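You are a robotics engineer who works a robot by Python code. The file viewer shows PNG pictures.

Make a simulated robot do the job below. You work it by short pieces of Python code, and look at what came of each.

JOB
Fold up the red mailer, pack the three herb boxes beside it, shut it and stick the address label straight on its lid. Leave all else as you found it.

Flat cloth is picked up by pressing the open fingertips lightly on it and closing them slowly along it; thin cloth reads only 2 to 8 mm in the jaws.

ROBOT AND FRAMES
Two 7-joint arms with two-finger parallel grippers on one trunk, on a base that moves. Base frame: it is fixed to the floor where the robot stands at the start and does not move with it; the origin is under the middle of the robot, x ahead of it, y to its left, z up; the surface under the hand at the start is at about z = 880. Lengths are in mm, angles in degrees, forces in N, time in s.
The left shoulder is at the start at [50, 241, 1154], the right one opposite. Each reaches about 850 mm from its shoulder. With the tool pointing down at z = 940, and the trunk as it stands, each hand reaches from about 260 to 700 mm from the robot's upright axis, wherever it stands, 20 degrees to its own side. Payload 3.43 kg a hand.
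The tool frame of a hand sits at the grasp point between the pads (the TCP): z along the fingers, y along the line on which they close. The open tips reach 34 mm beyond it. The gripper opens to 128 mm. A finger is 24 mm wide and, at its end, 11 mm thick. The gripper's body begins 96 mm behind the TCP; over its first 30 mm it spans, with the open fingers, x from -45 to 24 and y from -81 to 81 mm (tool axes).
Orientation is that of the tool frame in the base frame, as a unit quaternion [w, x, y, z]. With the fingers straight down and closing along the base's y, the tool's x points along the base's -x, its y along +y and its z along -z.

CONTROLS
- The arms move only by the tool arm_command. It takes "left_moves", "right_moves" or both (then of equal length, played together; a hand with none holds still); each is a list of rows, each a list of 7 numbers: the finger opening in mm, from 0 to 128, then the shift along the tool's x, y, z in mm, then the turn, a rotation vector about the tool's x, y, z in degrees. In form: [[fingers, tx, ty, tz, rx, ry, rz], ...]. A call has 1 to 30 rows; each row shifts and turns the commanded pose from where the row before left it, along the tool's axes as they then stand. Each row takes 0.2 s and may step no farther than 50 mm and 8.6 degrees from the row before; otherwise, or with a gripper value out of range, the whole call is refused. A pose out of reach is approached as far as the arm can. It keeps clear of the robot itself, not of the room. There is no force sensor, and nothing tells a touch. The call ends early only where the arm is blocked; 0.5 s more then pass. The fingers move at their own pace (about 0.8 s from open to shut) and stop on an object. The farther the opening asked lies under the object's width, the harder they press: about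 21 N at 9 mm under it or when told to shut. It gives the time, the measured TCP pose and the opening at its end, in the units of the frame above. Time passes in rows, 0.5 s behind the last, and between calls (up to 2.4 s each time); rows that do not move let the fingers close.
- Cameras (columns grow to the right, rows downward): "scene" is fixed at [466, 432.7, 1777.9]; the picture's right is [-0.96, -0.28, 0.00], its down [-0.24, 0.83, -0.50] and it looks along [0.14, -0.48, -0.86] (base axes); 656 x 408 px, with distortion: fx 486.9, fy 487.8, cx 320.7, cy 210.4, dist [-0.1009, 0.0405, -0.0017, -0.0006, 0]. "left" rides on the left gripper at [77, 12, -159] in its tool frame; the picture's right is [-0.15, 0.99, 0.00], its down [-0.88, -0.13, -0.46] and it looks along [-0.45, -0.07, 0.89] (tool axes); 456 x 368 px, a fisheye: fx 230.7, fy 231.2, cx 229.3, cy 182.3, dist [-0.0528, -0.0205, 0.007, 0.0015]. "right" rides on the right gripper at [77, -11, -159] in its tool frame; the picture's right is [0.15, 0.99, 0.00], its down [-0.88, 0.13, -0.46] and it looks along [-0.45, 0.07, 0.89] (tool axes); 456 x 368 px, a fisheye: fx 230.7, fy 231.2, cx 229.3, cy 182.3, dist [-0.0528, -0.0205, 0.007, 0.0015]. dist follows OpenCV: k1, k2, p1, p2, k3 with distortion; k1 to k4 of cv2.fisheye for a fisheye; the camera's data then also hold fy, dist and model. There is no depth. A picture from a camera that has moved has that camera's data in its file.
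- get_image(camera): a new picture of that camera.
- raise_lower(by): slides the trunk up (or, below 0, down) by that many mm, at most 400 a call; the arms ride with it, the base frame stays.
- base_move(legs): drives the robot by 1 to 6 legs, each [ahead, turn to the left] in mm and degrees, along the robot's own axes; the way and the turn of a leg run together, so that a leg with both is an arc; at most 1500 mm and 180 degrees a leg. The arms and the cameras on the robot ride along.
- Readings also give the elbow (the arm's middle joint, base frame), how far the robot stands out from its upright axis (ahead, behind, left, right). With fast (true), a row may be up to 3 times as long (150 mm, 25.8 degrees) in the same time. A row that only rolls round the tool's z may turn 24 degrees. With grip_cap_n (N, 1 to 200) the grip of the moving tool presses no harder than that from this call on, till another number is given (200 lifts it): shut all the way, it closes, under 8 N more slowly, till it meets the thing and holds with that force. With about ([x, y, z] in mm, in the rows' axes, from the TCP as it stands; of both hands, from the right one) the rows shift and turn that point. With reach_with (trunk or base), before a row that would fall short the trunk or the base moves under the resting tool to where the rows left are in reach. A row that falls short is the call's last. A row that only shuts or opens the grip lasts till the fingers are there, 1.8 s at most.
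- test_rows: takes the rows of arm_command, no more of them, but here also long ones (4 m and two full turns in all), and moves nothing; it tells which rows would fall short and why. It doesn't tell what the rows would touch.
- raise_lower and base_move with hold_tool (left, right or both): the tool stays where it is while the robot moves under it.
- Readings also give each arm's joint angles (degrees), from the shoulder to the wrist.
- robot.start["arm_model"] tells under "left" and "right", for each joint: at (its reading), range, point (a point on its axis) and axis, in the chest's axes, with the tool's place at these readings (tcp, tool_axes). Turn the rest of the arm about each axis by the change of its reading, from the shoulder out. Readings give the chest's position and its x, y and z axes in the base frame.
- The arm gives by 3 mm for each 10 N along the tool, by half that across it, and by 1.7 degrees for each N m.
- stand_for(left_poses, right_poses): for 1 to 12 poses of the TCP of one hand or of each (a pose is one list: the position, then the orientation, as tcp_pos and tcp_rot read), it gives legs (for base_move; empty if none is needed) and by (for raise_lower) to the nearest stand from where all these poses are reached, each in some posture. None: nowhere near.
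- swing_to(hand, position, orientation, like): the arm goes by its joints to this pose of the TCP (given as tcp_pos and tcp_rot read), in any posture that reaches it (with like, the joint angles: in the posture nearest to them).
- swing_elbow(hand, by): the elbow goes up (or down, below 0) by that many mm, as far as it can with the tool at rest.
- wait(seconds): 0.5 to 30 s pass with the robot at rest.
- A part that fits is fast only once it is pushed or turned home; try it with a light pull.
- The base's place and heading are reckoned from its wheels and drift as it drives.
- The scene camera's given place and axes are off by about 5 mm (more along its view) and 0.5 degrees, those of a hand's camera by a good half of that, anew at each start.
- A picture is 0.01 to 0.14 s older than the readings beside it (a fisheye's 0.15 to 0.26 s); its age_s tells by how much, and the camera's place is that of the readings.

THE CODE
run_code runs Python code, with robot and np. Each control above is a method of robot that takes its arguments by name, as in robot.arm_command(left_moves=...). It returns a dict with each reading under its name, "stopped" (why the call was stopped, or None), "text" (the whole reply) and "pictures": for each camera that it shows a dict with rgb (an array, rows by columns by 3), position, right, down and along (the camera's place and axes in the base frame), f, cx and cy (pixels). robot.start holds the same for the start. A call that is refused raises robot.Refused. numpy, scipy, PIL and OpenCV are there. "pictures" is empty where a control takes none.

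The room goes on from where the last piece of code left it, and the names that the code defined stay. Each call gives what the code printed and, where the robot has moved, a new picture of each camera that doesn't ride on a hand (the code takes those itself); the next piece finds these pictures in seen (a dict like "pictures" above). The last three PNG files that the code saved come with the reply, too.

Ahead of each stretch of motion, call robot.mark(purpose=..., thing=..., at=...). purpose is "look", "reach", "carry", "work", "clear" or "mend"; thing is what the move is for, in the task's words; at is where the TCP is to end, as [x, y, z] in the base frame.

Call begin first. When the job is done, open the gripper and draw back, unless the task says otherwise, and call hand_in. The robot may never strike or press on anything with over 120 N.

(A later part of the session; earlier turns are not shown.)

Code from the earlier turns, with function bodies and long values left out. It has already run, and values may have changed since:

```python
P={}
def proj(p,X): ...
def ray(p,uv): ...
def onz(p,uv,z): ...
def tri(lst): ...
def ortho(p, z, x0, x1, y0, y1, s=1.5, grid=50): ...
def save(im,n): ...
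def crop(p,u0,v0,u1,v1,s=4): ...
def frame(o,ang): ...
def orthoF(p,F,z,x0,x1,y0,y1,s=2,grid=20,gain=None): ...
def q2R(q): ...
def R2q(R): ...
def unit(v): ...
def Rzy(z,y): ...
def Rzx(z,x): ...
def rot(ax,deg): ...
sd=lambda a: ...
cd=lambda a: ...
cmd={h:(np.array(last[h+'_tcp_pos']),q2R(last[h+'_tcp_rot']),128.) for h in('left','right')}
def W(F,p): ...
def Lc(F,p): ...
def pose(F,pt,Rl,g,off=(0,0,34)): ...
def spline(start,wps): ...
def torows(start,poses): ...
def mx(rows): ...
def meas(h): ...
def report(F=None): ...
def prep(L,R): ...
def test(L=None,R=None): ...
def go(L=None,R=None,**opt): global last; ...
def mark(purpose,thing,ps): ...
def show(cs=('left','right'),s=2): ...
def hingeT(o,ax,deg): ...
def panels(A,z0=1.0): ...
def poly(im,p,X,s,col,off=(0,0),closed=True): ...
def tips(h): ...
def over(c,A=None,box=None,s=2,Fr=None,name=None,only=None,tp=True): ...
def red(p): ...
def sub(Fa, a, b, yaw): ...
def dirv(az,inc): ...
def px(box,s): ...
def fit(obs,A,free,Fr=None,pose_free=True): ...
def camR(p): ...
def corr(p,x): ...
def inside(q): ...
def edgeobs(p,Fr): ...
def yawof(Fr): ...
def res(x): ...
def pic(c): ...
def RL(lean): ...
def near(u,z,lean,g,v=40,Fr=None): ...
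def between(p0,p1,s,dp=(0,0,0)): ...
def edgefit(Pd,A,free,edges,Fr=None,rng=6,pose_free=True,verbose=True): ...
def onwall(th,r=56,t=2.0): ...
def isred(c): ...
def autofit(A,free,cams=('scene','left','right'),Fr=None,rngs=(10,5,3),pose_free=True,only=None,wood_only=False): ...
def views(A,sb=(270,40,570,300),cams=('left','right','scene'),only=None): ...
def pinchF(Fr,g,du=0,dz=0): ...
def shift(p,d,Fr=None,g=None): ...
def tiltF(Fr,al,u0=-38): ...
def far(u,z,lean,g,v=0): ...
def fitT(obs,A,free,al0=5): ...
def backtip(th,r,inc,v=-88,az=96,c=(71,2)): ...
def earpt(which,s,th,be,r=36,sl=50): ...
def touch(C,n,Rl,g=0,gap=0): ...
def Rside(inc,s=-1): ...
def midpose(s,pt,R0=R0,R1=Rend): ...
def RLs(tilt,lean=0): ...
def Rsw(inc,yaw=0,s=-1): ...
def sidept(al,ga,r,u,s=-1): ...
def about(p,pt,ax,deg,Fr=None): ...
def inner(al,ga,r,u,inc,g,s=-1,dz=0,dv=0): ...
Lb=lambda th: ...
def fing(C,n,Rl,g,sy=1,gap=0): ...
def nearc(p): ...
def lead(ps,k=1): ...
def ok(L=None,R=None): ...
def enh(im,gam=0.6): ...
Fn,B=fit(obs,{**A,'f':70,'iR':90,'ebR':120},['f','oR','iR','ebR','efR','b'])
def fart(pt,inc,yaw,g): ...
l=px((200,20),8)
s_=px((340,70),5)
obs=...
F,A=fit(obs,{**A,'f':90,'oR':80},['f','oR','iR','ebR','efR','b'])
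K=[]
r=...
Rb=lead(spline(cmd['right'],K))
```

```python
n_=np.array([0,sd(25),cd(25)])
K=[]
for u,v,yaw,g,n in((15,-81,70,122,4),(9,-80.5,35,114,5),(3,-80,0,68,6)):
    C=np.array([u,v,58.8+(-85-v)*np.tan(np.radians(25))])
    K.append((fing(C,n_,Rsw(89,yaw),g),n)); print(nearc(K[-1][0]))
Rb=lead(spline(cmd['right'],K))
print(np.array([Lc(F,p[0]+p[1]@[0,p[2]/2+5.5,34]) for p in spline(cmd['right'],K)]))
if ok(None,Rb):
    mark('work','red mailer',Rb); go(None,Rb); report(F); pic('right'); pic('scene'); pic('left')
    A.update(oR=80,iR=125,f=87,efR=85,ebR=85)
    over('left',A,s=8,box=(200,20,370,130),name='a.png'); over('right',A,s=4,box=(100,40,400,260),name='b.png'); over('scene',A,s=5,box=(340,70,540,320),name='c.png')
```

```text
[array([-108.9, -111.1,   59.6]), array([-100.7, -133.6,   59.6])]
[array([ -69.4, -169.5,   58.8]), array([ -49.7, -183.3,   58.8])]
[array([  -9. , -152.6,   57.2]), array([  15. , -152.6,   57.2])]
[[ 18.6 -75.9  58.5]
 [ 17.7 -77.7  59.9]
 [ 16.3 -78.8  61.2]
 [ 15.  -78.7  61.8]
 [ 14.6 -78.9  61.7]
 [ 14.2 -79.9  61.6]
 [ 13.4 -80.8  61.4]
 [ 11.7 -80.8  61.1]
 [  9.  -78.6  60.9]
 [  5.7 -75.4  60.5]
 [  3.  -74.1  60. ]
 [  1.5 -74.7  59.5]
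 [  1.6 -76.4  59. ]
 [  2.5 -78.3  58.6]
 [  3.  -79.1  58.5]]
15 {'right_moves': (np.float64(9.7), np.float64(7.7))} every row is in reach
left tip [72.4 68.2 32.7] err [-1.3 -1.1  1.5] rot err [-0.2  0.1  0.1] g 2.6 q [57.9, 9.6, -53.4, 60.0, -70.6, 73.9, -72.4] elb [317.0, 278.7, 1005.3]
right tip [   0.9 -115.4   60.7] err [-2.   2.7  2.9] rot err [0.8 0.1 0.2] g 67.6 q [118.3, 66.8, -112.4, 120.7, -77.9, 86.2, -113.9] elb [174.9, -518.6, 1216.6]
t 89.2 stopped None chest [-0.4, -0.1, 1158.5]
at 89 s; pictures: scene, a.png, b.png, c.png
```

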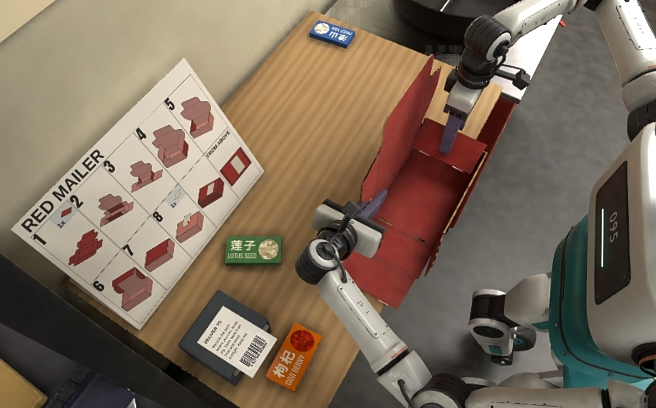

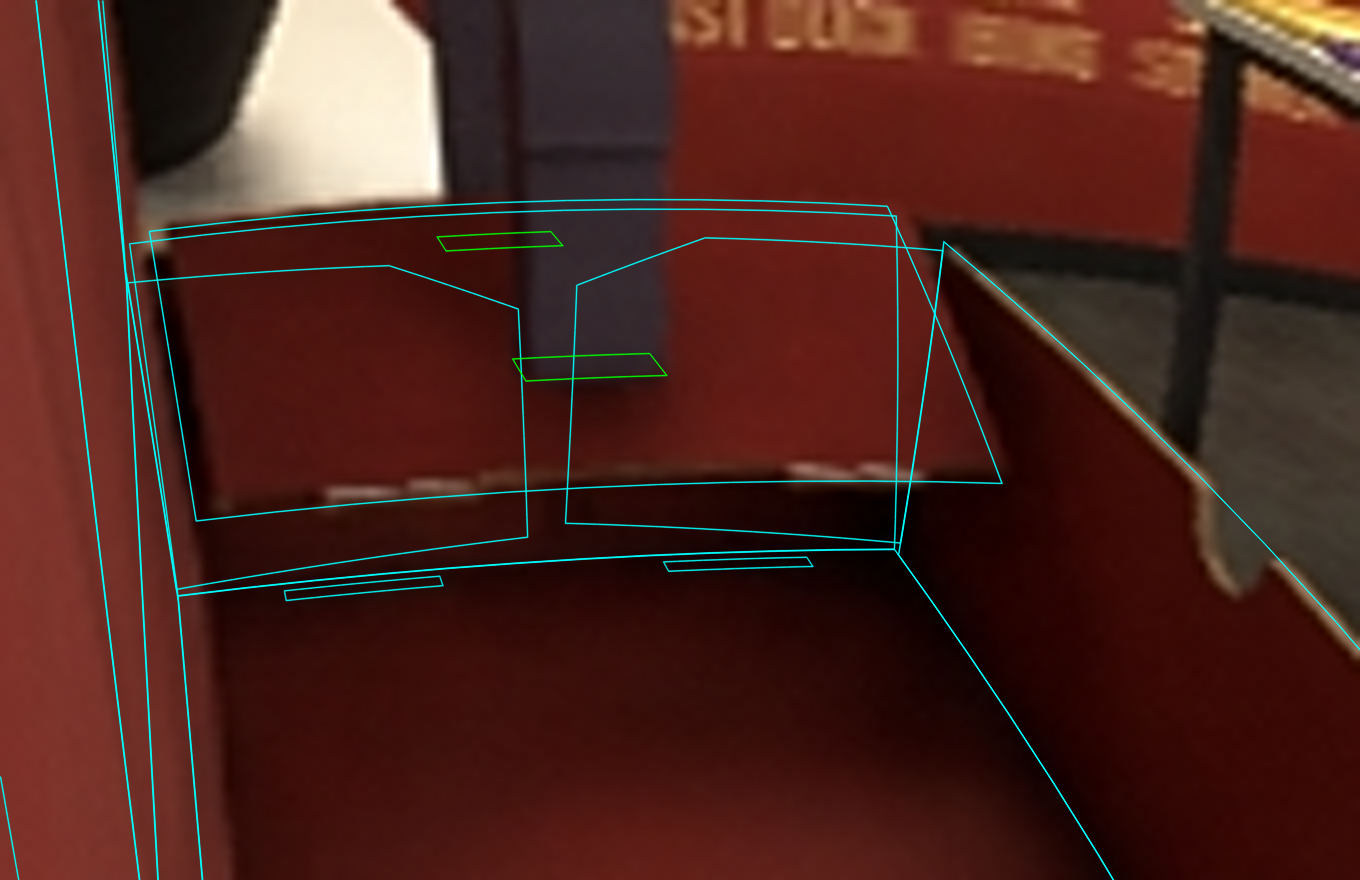

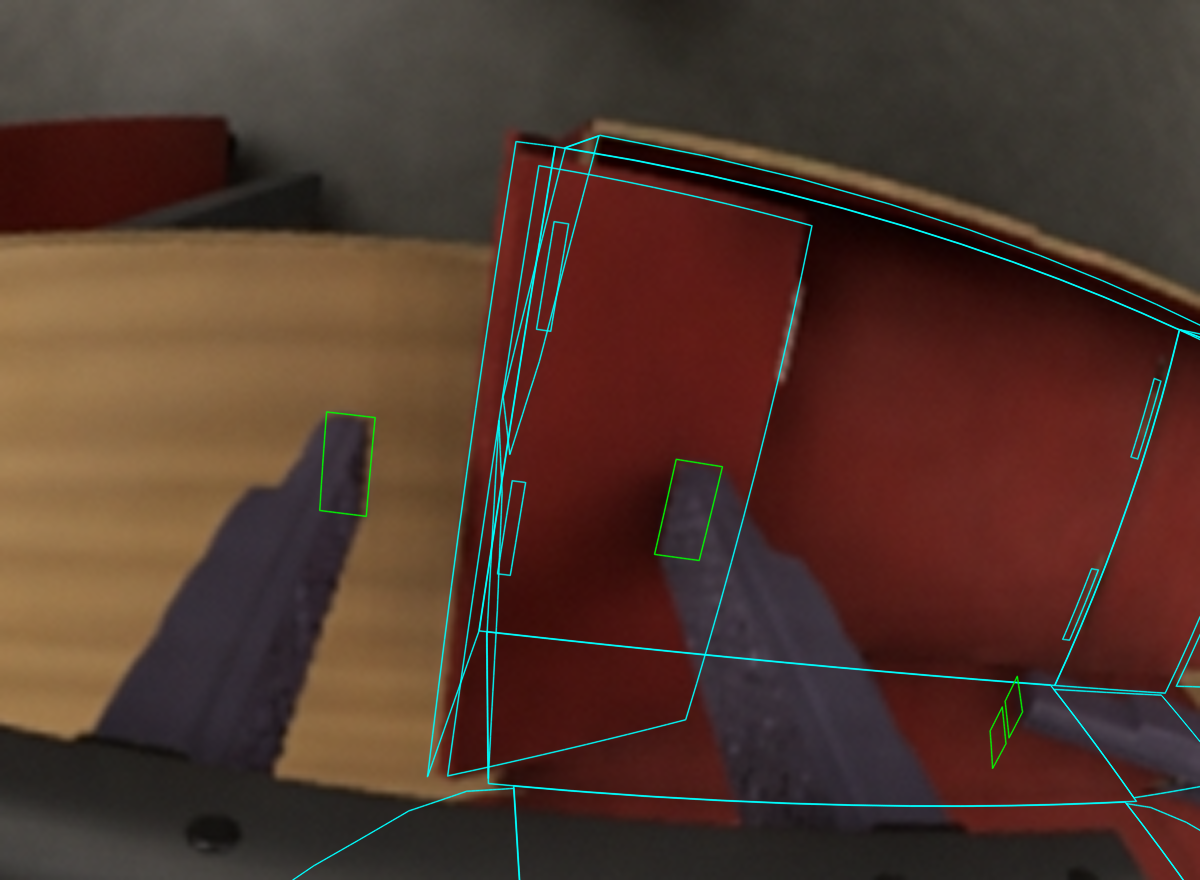

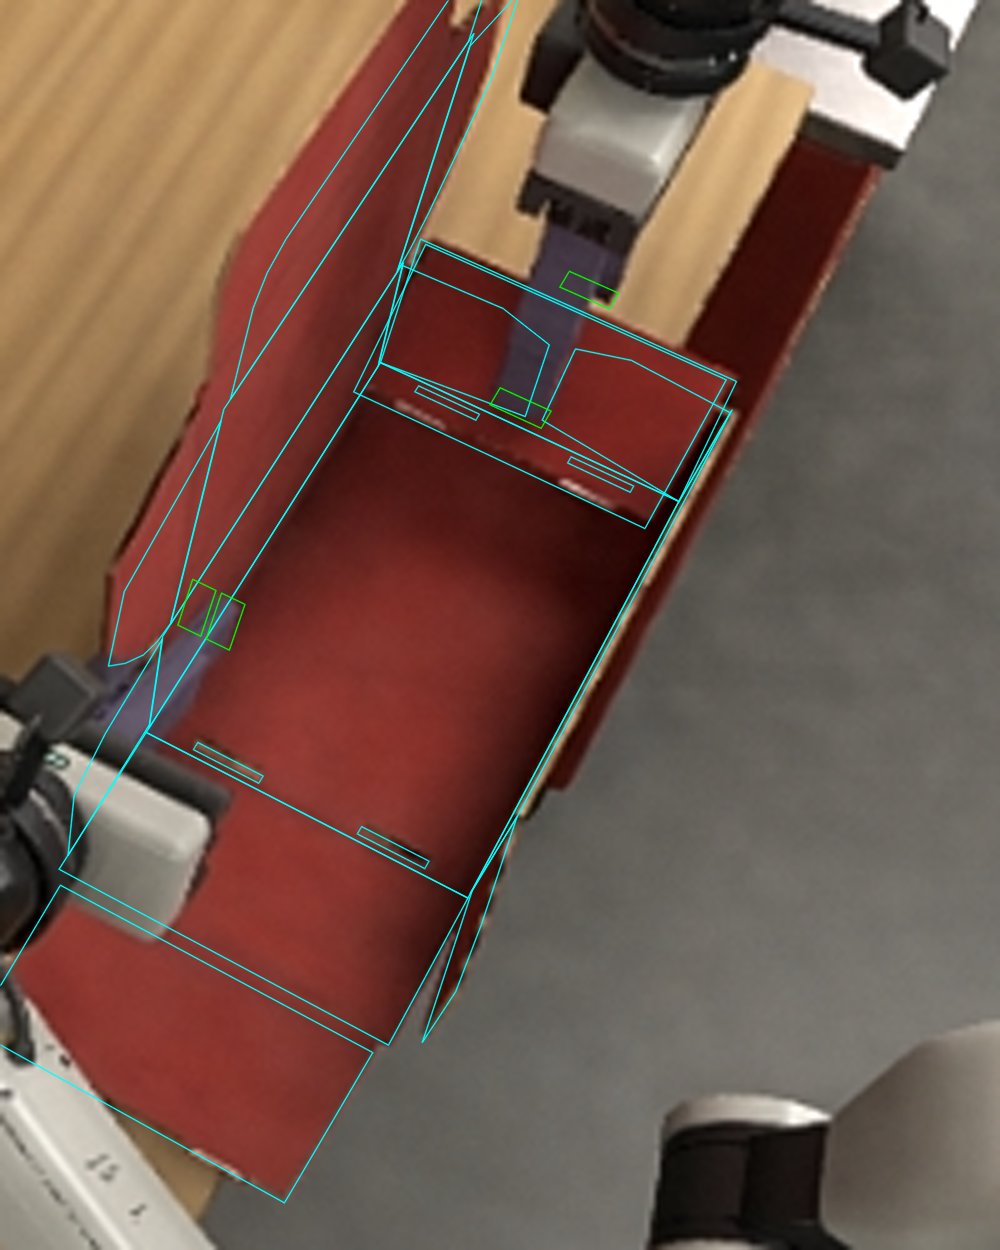

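```python
print(A)
report(F)
```

```text
{'f': 87, 'b': np.float64(89.2241956984934), 'efR': 85, 'efL': np.float64(-8.84523673060708), 'lid': 3, 'ebR': 85, 'ebL': np.float64(0.5505504766569348), 'oR': 80, 'iR': 125}
left tip [72.4 68.2 32.7] err [-1.3 -1.1  1.5] rot err [-0.2  0.1  0.1] g 2.6 q [57.9, 9.6, -53.4, 60.0, -70.6, 73.9, -72.4] elb [317.0, 278.7, 1005.3]
right tip [   0.9 -115.4   60.7] err [-2.   2.7  2.9] rot err [0.8 0.1 0.2] g 67.6 q [118.3, 66.8, -112.4, 120.7, -77.9, 86.2, -113.9] elb [174.9, -518.6, 1216.6]
t 89.2 stopped None chest [-0.4, -0.1, 1158.5]
at 89 s; pictures: none, as the robot has not moved
```

```python
for c in ('left','right','scene'): pic(c)
over('left',None,s=3,name='a.png'); over('right',None,s=3,name='b.png'); over('scene',A,s=4,box=(270,40,570,300),name='c.png')
print(Lc(F,cmd['right'][0]), F[1].T@cmd['right'][1], cmd['right'][2])
```

```text
[   3.  -119.2   91.8] [[-1.  0.  0.]
 [ 0.  1.  0.]
 [ 0.  0. -1.]] 68.0
at 89 s; pictures: a.png, b.png, c.png
```

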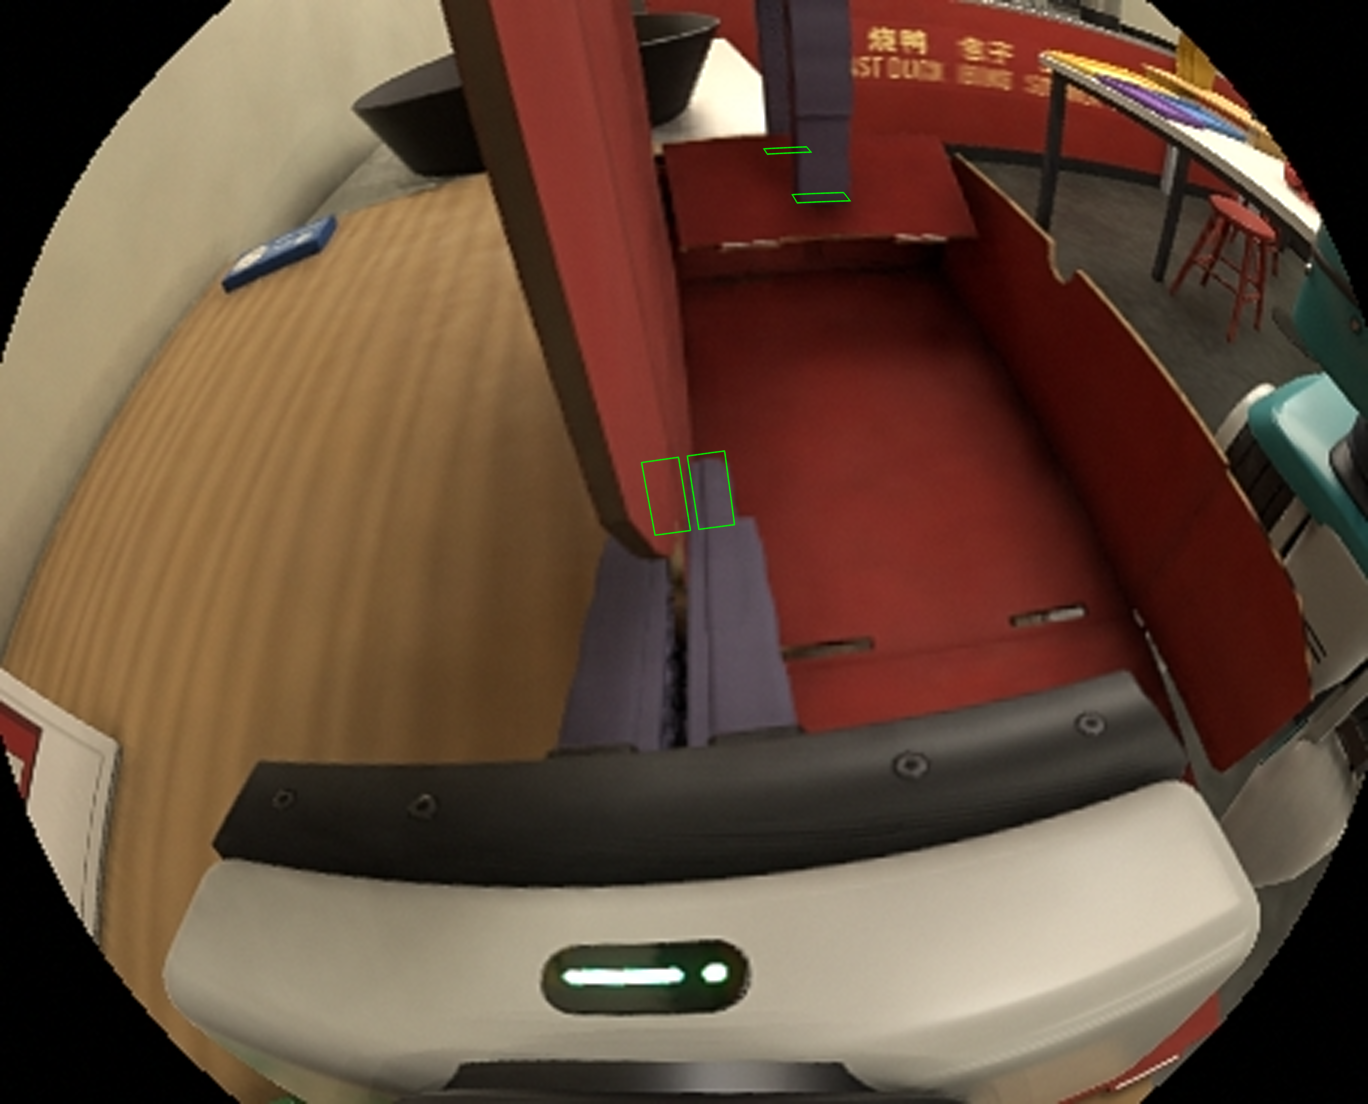

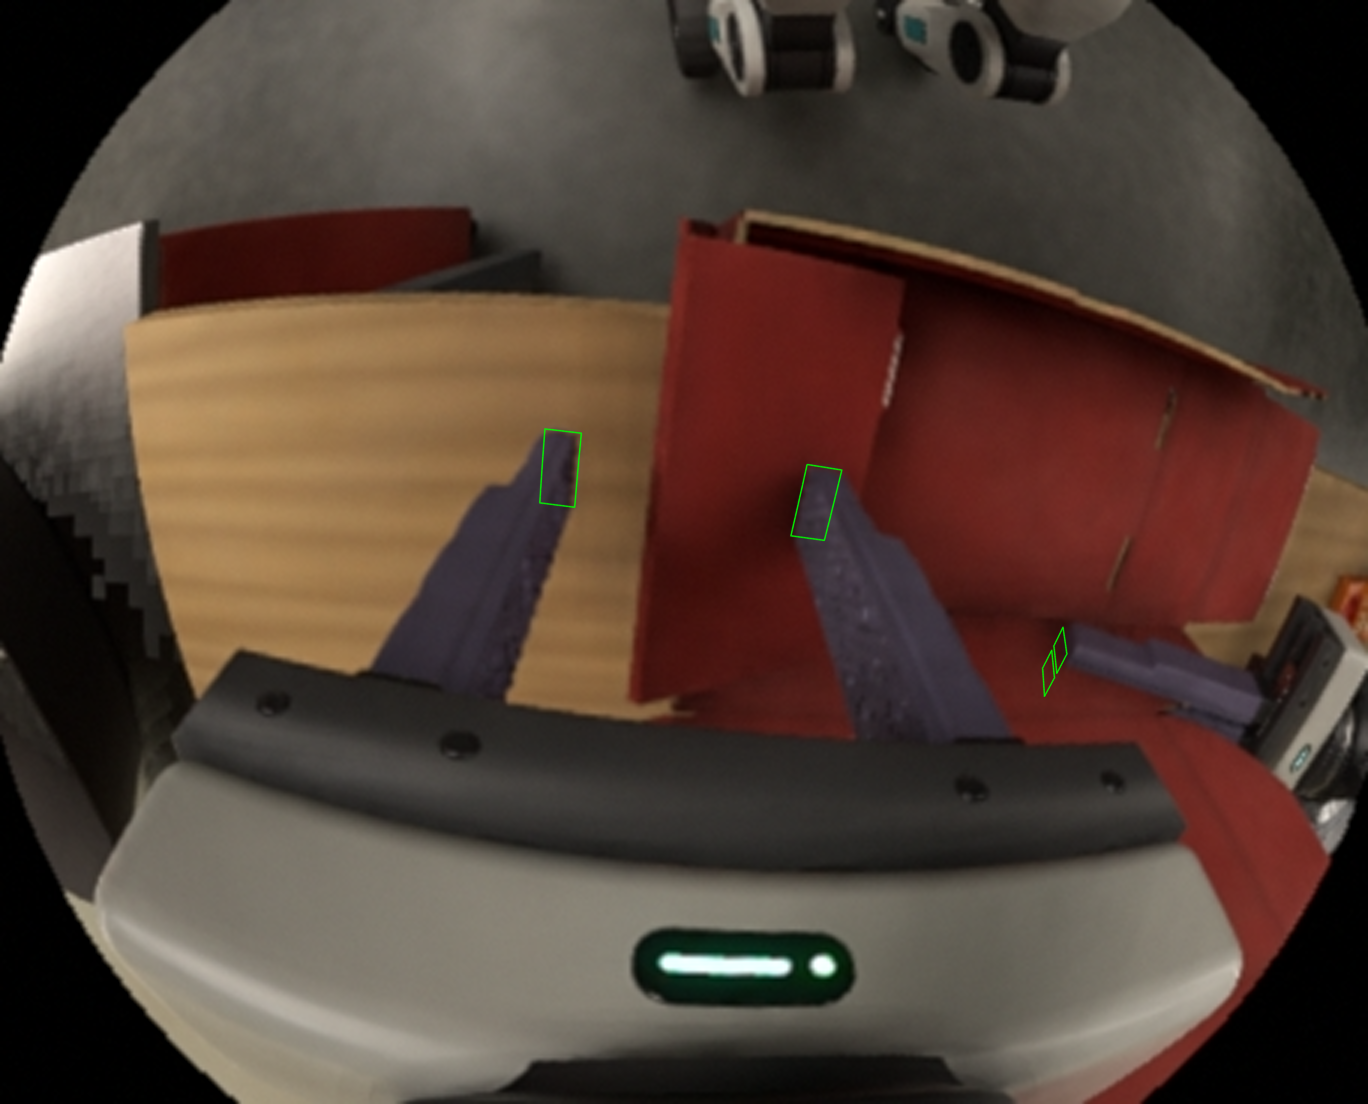

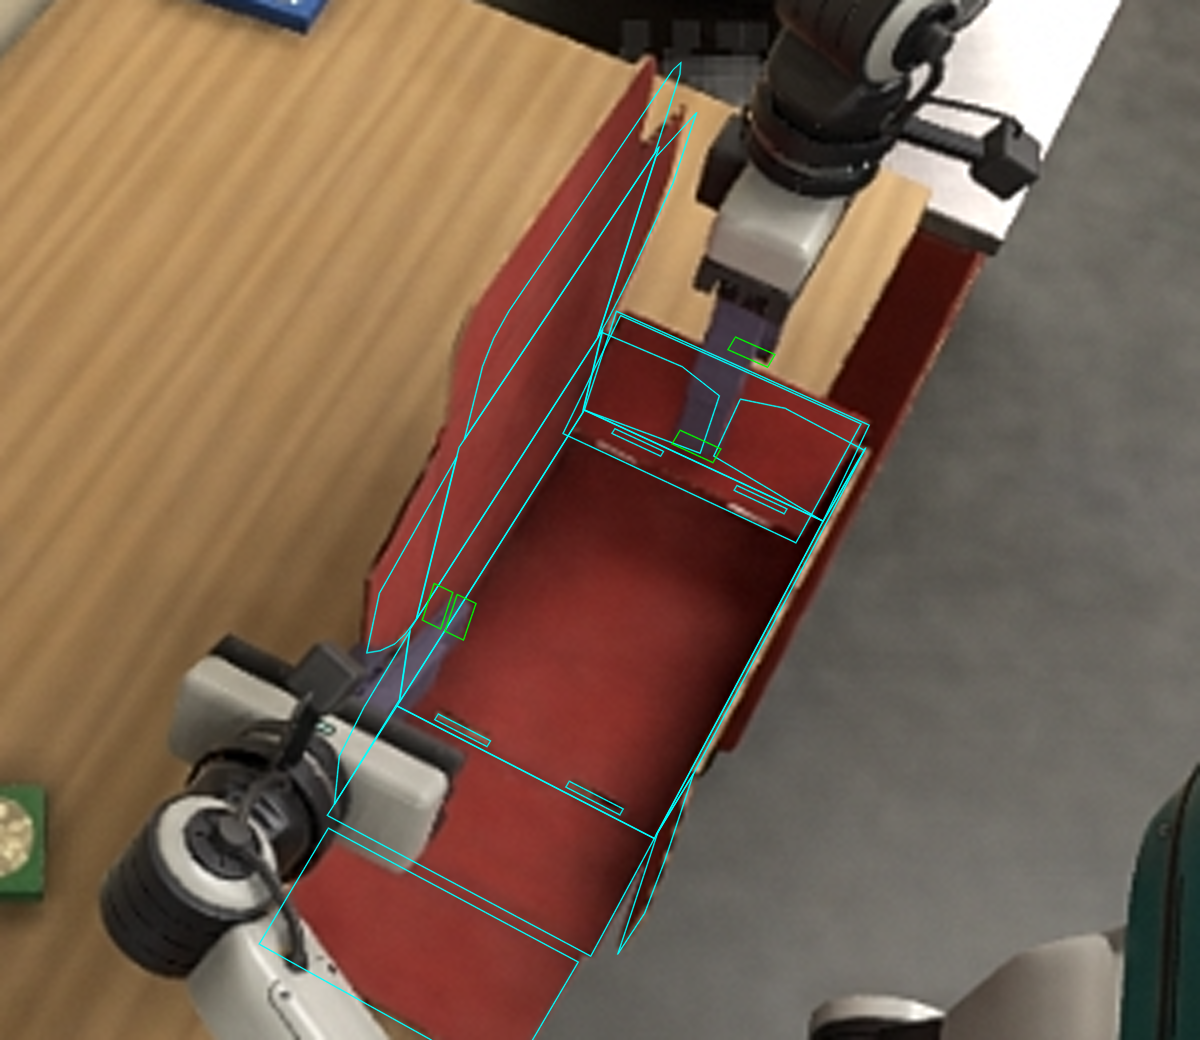

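```python
def padp(v,z,g,u=3,s=-1): return pose(F,[u,v,z],Rsw(90,0,s),g,(0,-s*g/2,34))
R0=cmd['right'][1]
def padp(v,z,g,u=3,s=-1):
    Rl=np.diag([-1.,1,-1]); return pose(F,[u,v,z],Rl,g,(0,-s*g/2,34))
ps=spline(cmd['right'],[(padp(-73,54,47),3),(padp(-78.5,43,38),2),(padp(-88,35.5,28),2)])
if ok(R=ps):
    mark('work','right side wall of the red mailer',ps); go(R=ps); report(F)
for c in ('left','right','scene'): pic(c)
over('left',None,s=3,box=(100,0,456,260),name='a.png'); over('right',None,s=3,box=(50,0,456,260),name='b.png'); over('scene',None,s=4,box=(330,60,530,280),name='c.png')
```

```text
7 {'right_moves': (np.float64(11.0), np.float64(0.5))} every row is in reach
left tip [73.4 70.5 32.9] err [-0.3  1.2  1.7] rot err [-0.2 -0.1  0. ] g 2.6 q [58.0, 9.8, -53.3, 60.0, -70.6, 74.0, -72.5] elb [317.8, 278.6, 1004.4]
right tip [  2.2 -98.1  46.3] err [-0.9  3.6 10.8] rot err [ 0.5 -0.1 -0.2] g 32.2 q [117.7, 62.1, -115.0, 120.3, -79.1, 83.1, -110.3] elb [196.6, -505.6, 1225.1]
t 90.9 stopped None chest [-0.3, 0.4, 1155.8]
at 91 s; pictures: scene, a.png, b.png, c.png
```

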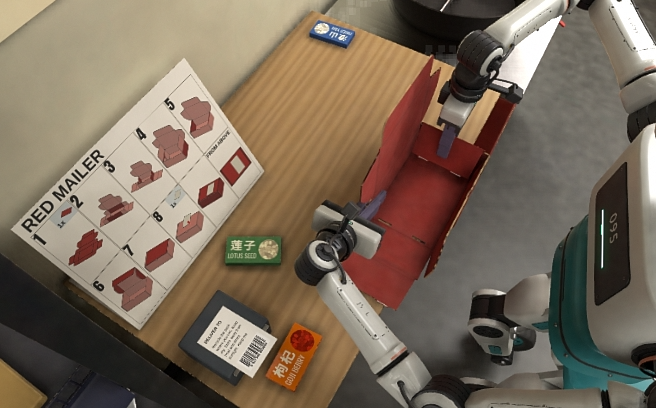

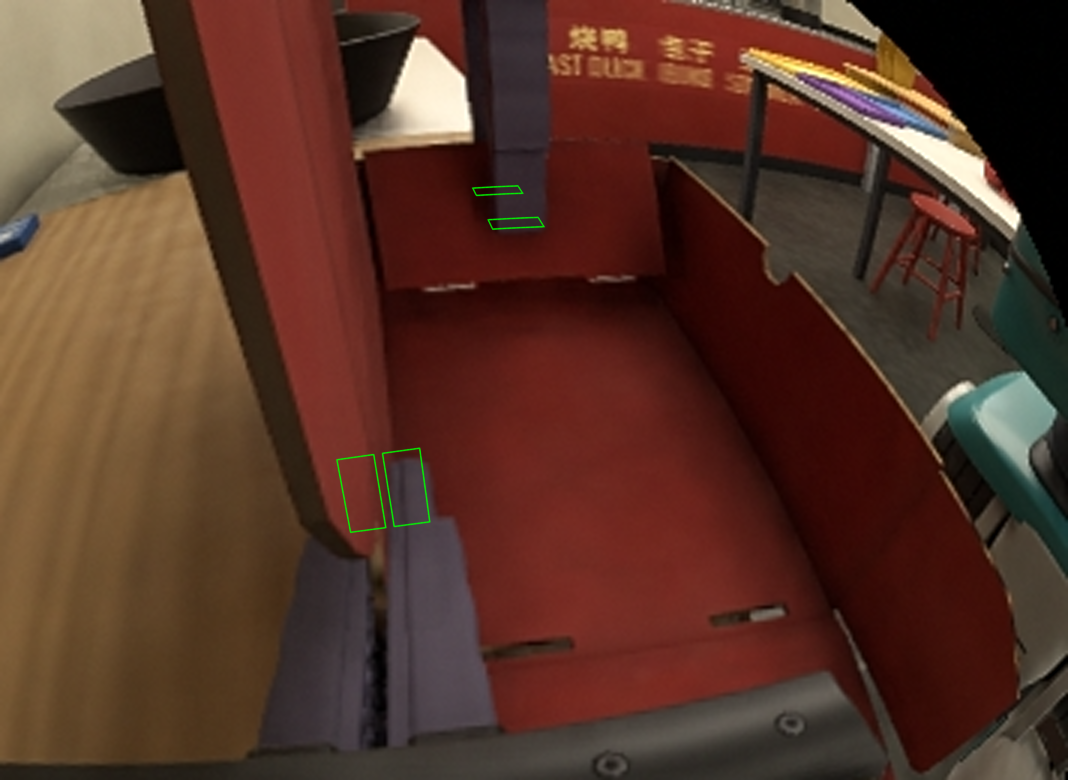

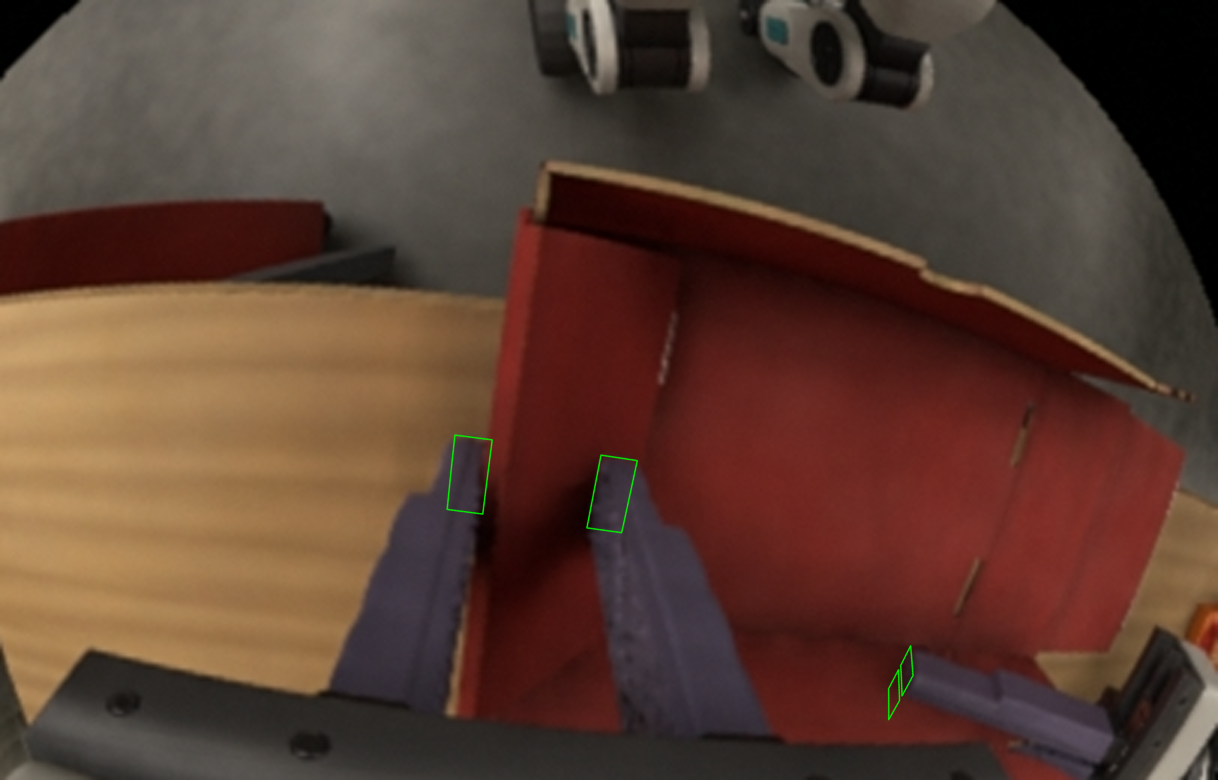

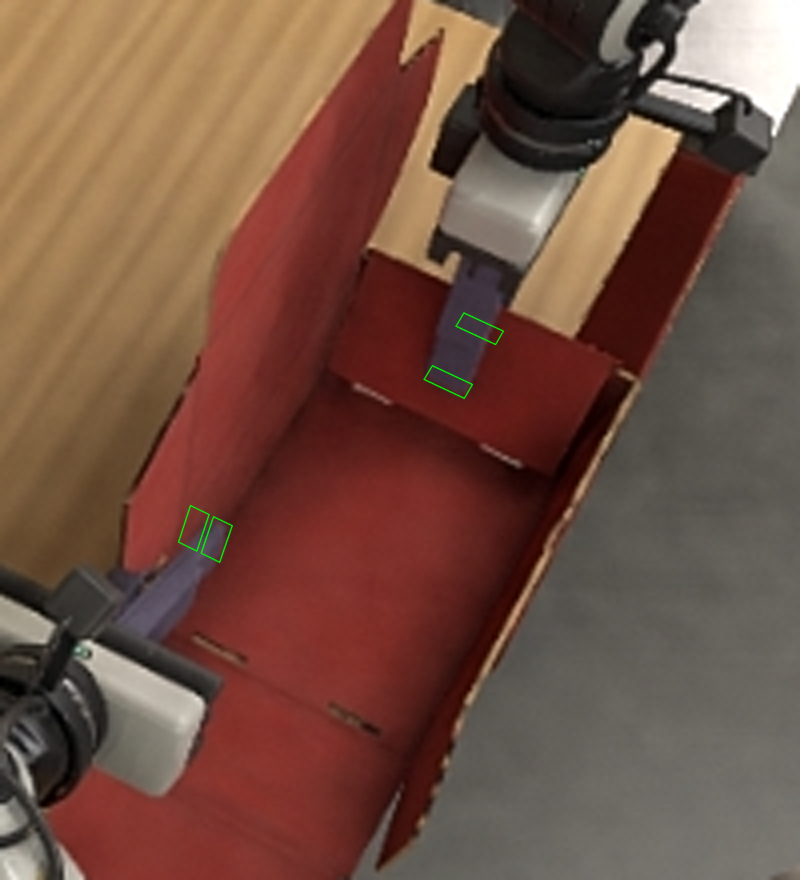

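```python
save(enh(crop(P['right'],200,30,330,160,8)) if False else crop(P['right'],190,35,320,165,8),'a.png')
save(crop(P['left'],205,35,345,115,9),'b.png')
```

```text
at 91 s; pictures: a.png, b.png
```

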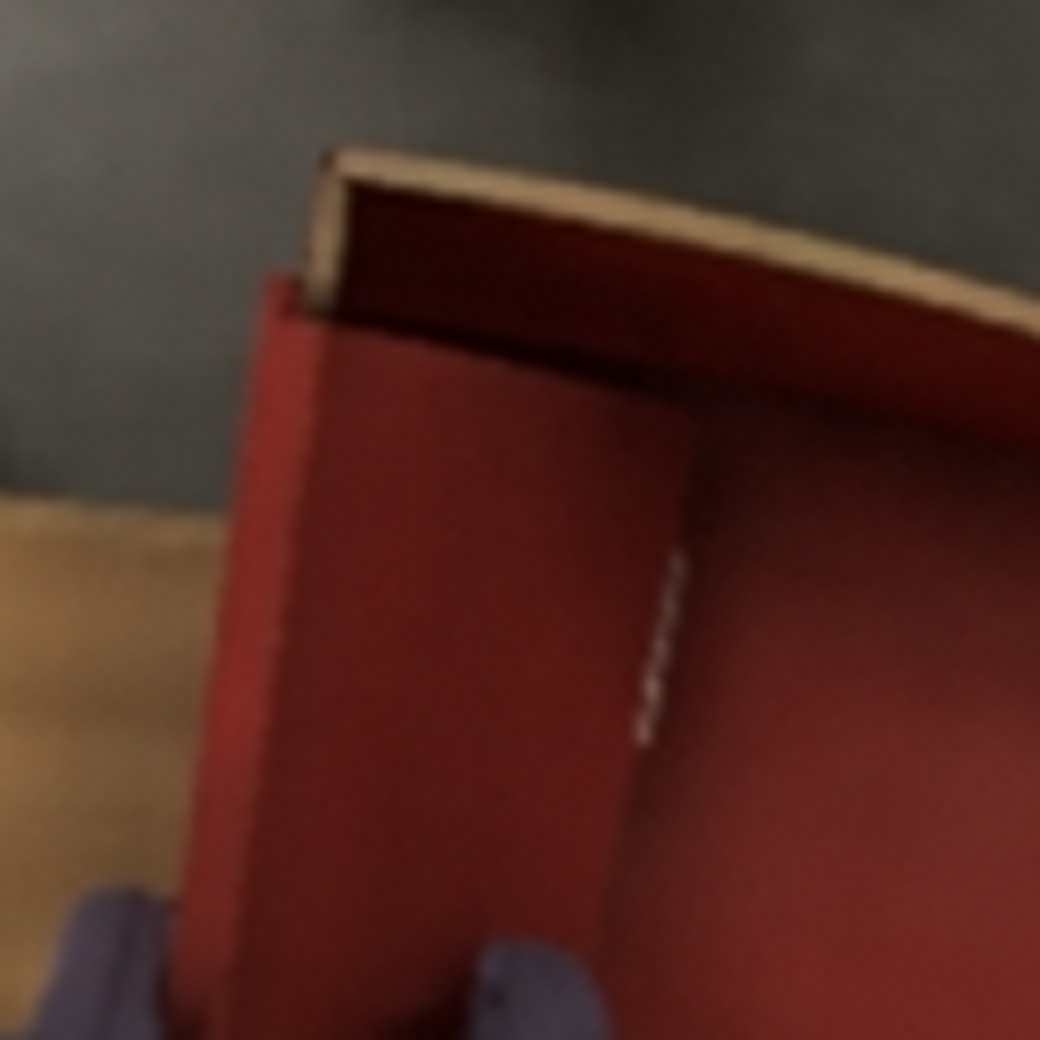

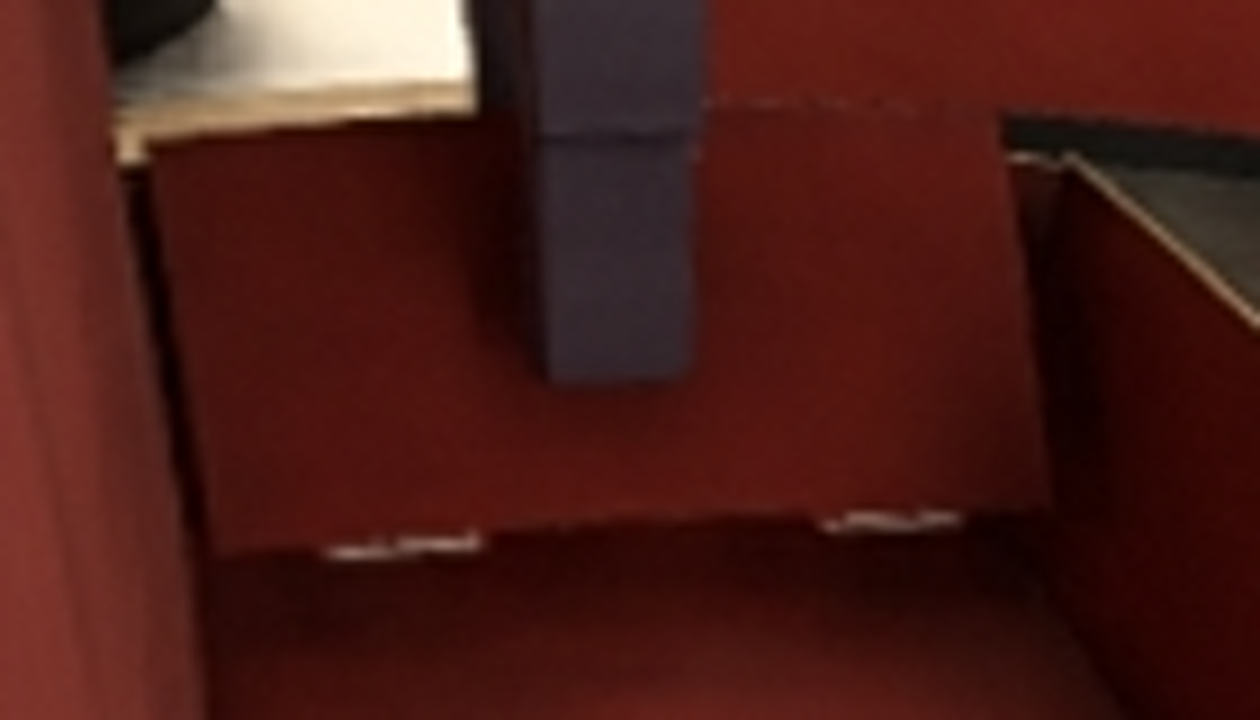

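```python
def t2(a,b,ca='right',cb='left'):
    r=tri([(P[ca],np.array(a)-.5),(P[cb],np.array(b)-.5)]); 
    X=r[0] if isinstance(r,tuple) else r
    return Lc(F,X), (r[1] if isinstance(r,tuple) else None)
print('front top',t2((231.9,55.0),(323.7,52.2)))
print('inner bot',t2((276.5,86.3),(321.7,91.7)))
print('inner top',t2((231.3,75.3),(316.1,48.1)))
for z in (74,78): print(z,Lc(F,onz(P['right'],(223.5,68.9),880+z)),Lc(F,onz(P['right'],(230.8,74.8),880+z)),Lc(F,onz(P['right'],(231.4,54.5),880+z)))
```

```text
front top (array([ -89.5, -110.5,   70.9]), [0.39785186355909025, 0.3978518635590872])
inner bot (array([-70.8, -64.6,  21.9]), [0.3696181137880729, 0.3696181137880938])
inner top (array([ -74.6, -108.6,   78.1]), [0.7885393306613907, 0.7885393306614051])
74 [[ -77.4 -114.5   74. ]] [[ -73.8 -108.9   74. ]] [[ -88.9 -110.6   74. ]]
78 [[ -77.4 -114.4   78. ]] [[ -73.9 -108.9   78. ]] [[ -88.5 -110.7   78. ]]
at 91 s; pictures: none, as the robot has not moved
```

```python
def look(bl=(100,0,456,260),br=(50,0,456,260),bs=(330,60,530,280),tp=True):
    for c in ('left','right','scene'): pic(c)
    over('left',None,s=3,box=bl,name='a.png',tp=tp); over('right',None,s=3,box=br,name='b.png',tp=tp); over('scene',None,s=4,box=bs,name='c.png',tp=tp)
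ps=spline(cmd['right'],[(padp(-104+7,36.5,14),3)]); ps=ps+[ps[-1]]
if ok(R=ps):
    mark('work','right side wall of the red mailer',ps); go(R=ps); report(F)
look()
```

```text
4 {'right_moves': (np.float64(1.1), np.float64(0.0))} every row is in reach
left tip [73.6 70.3 33. ] err [-0.1  1.   1.8] rot err [-0.2 -0.1  0.1] g 2.6 q [58.0, 9.9, -53.3, 60.1, -70.6, 74.1, -72.4] elb [317.8, 279.0, 1002.3]
right tip [   2.8 -101.8   41.6] err [-0.   2.   5.1] rot err [ 0.3  0.3 -0.2] g 27.0 q [117.3, 62.5, -115.2, 120.3, -79.3, 83.1, -110.6] elb [193.0, -507.8, 1223.6]
t 92.7 stopped None chest [0.1, -0.1, 1155.6]
at 93 s; pictures: scene, a.png, b.png, c.png
```

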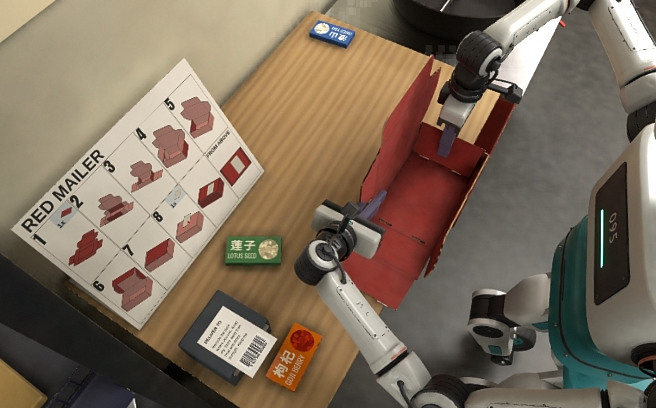

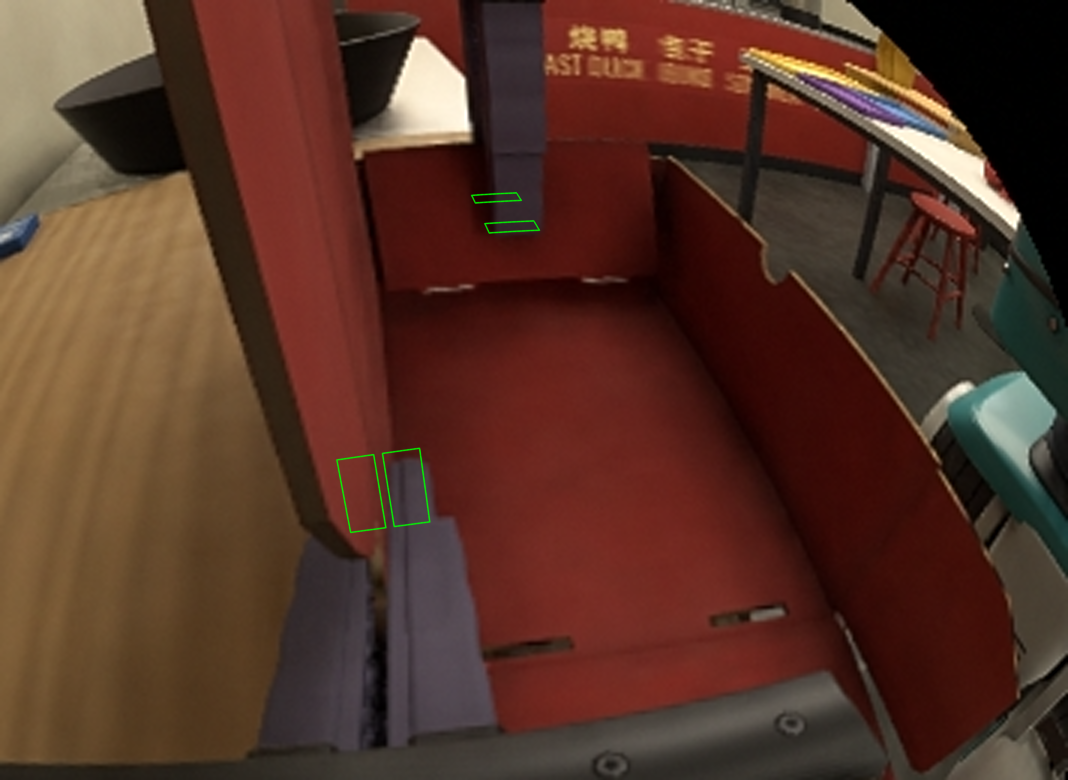

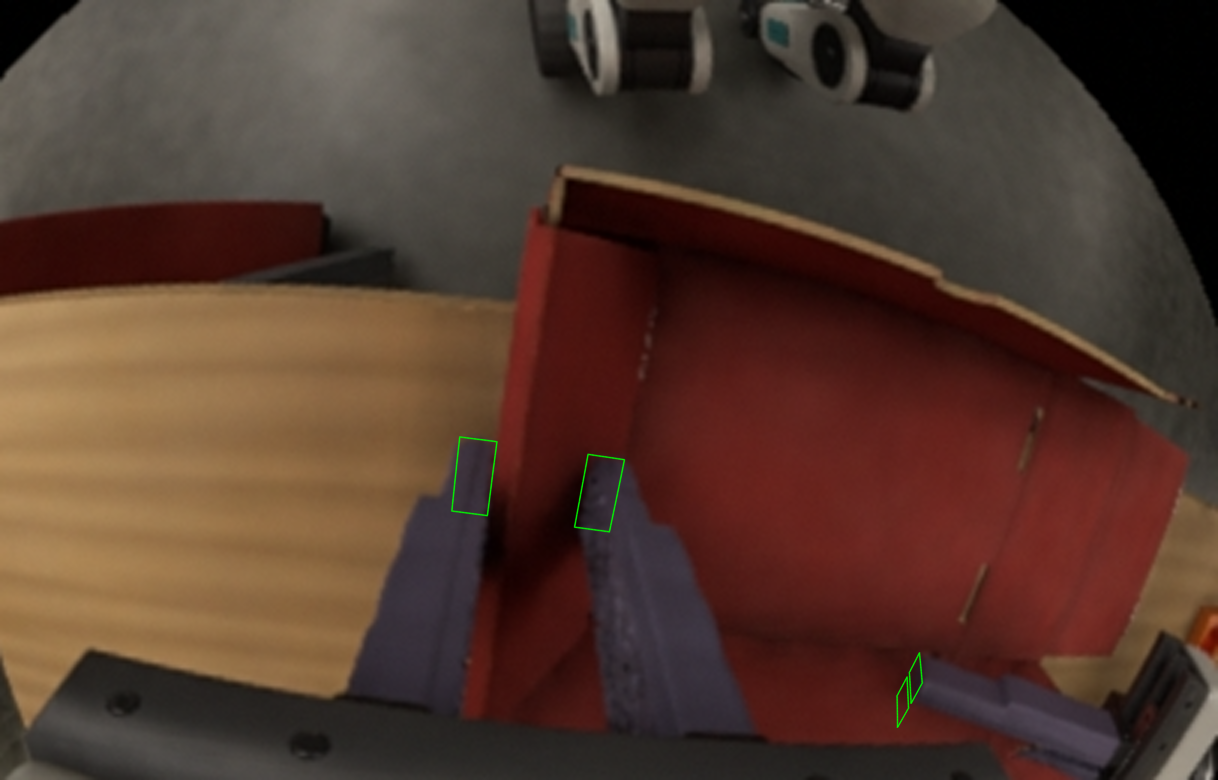

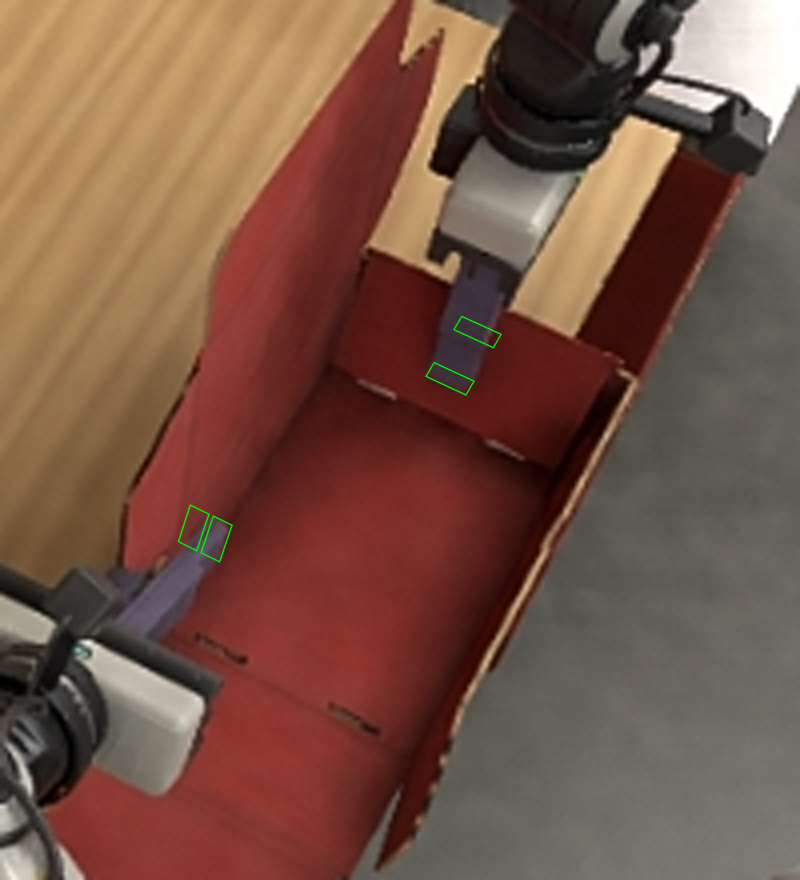

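```python
ps=spline(cmd['right'],[(padp(-107.5,30,0),5)]); ps=lead(ps,3)+[ps[-1]]
if ok(R=ps):
    mark('work','right side wall of the red mailer',ps); go(R=ps); report(F)
look()
```

```text
6 {'right_moves': (np.float64(2.2), np.float64(0.0))} every row is in reach
left tip [73.5 70.4 33. ] err [-0.1  1.1  1.8] rot err [-0.2 -0.1  0. ] g 2.6 q [58.0, 9.8, -53.3, 60.1, -70.6, 74.0, -72.4] elb [317.8, 279.0, 1002.3]
right tip [   3.4 -105.8   37.3] err [0.4 1.3 7.3] rot err [ 0.6 -0.  -0.3] g 20.4 q [116.9, 63.4, -115.3, 120.7, -80.2, 82.7, -111.1] elb [189.9, -509.4, 1218.1]
t 94.1 stopped None chest [-0.2, 0.0, 1155.6]
at 94 s; pictures: scene, a.png, b.png, c.png
```

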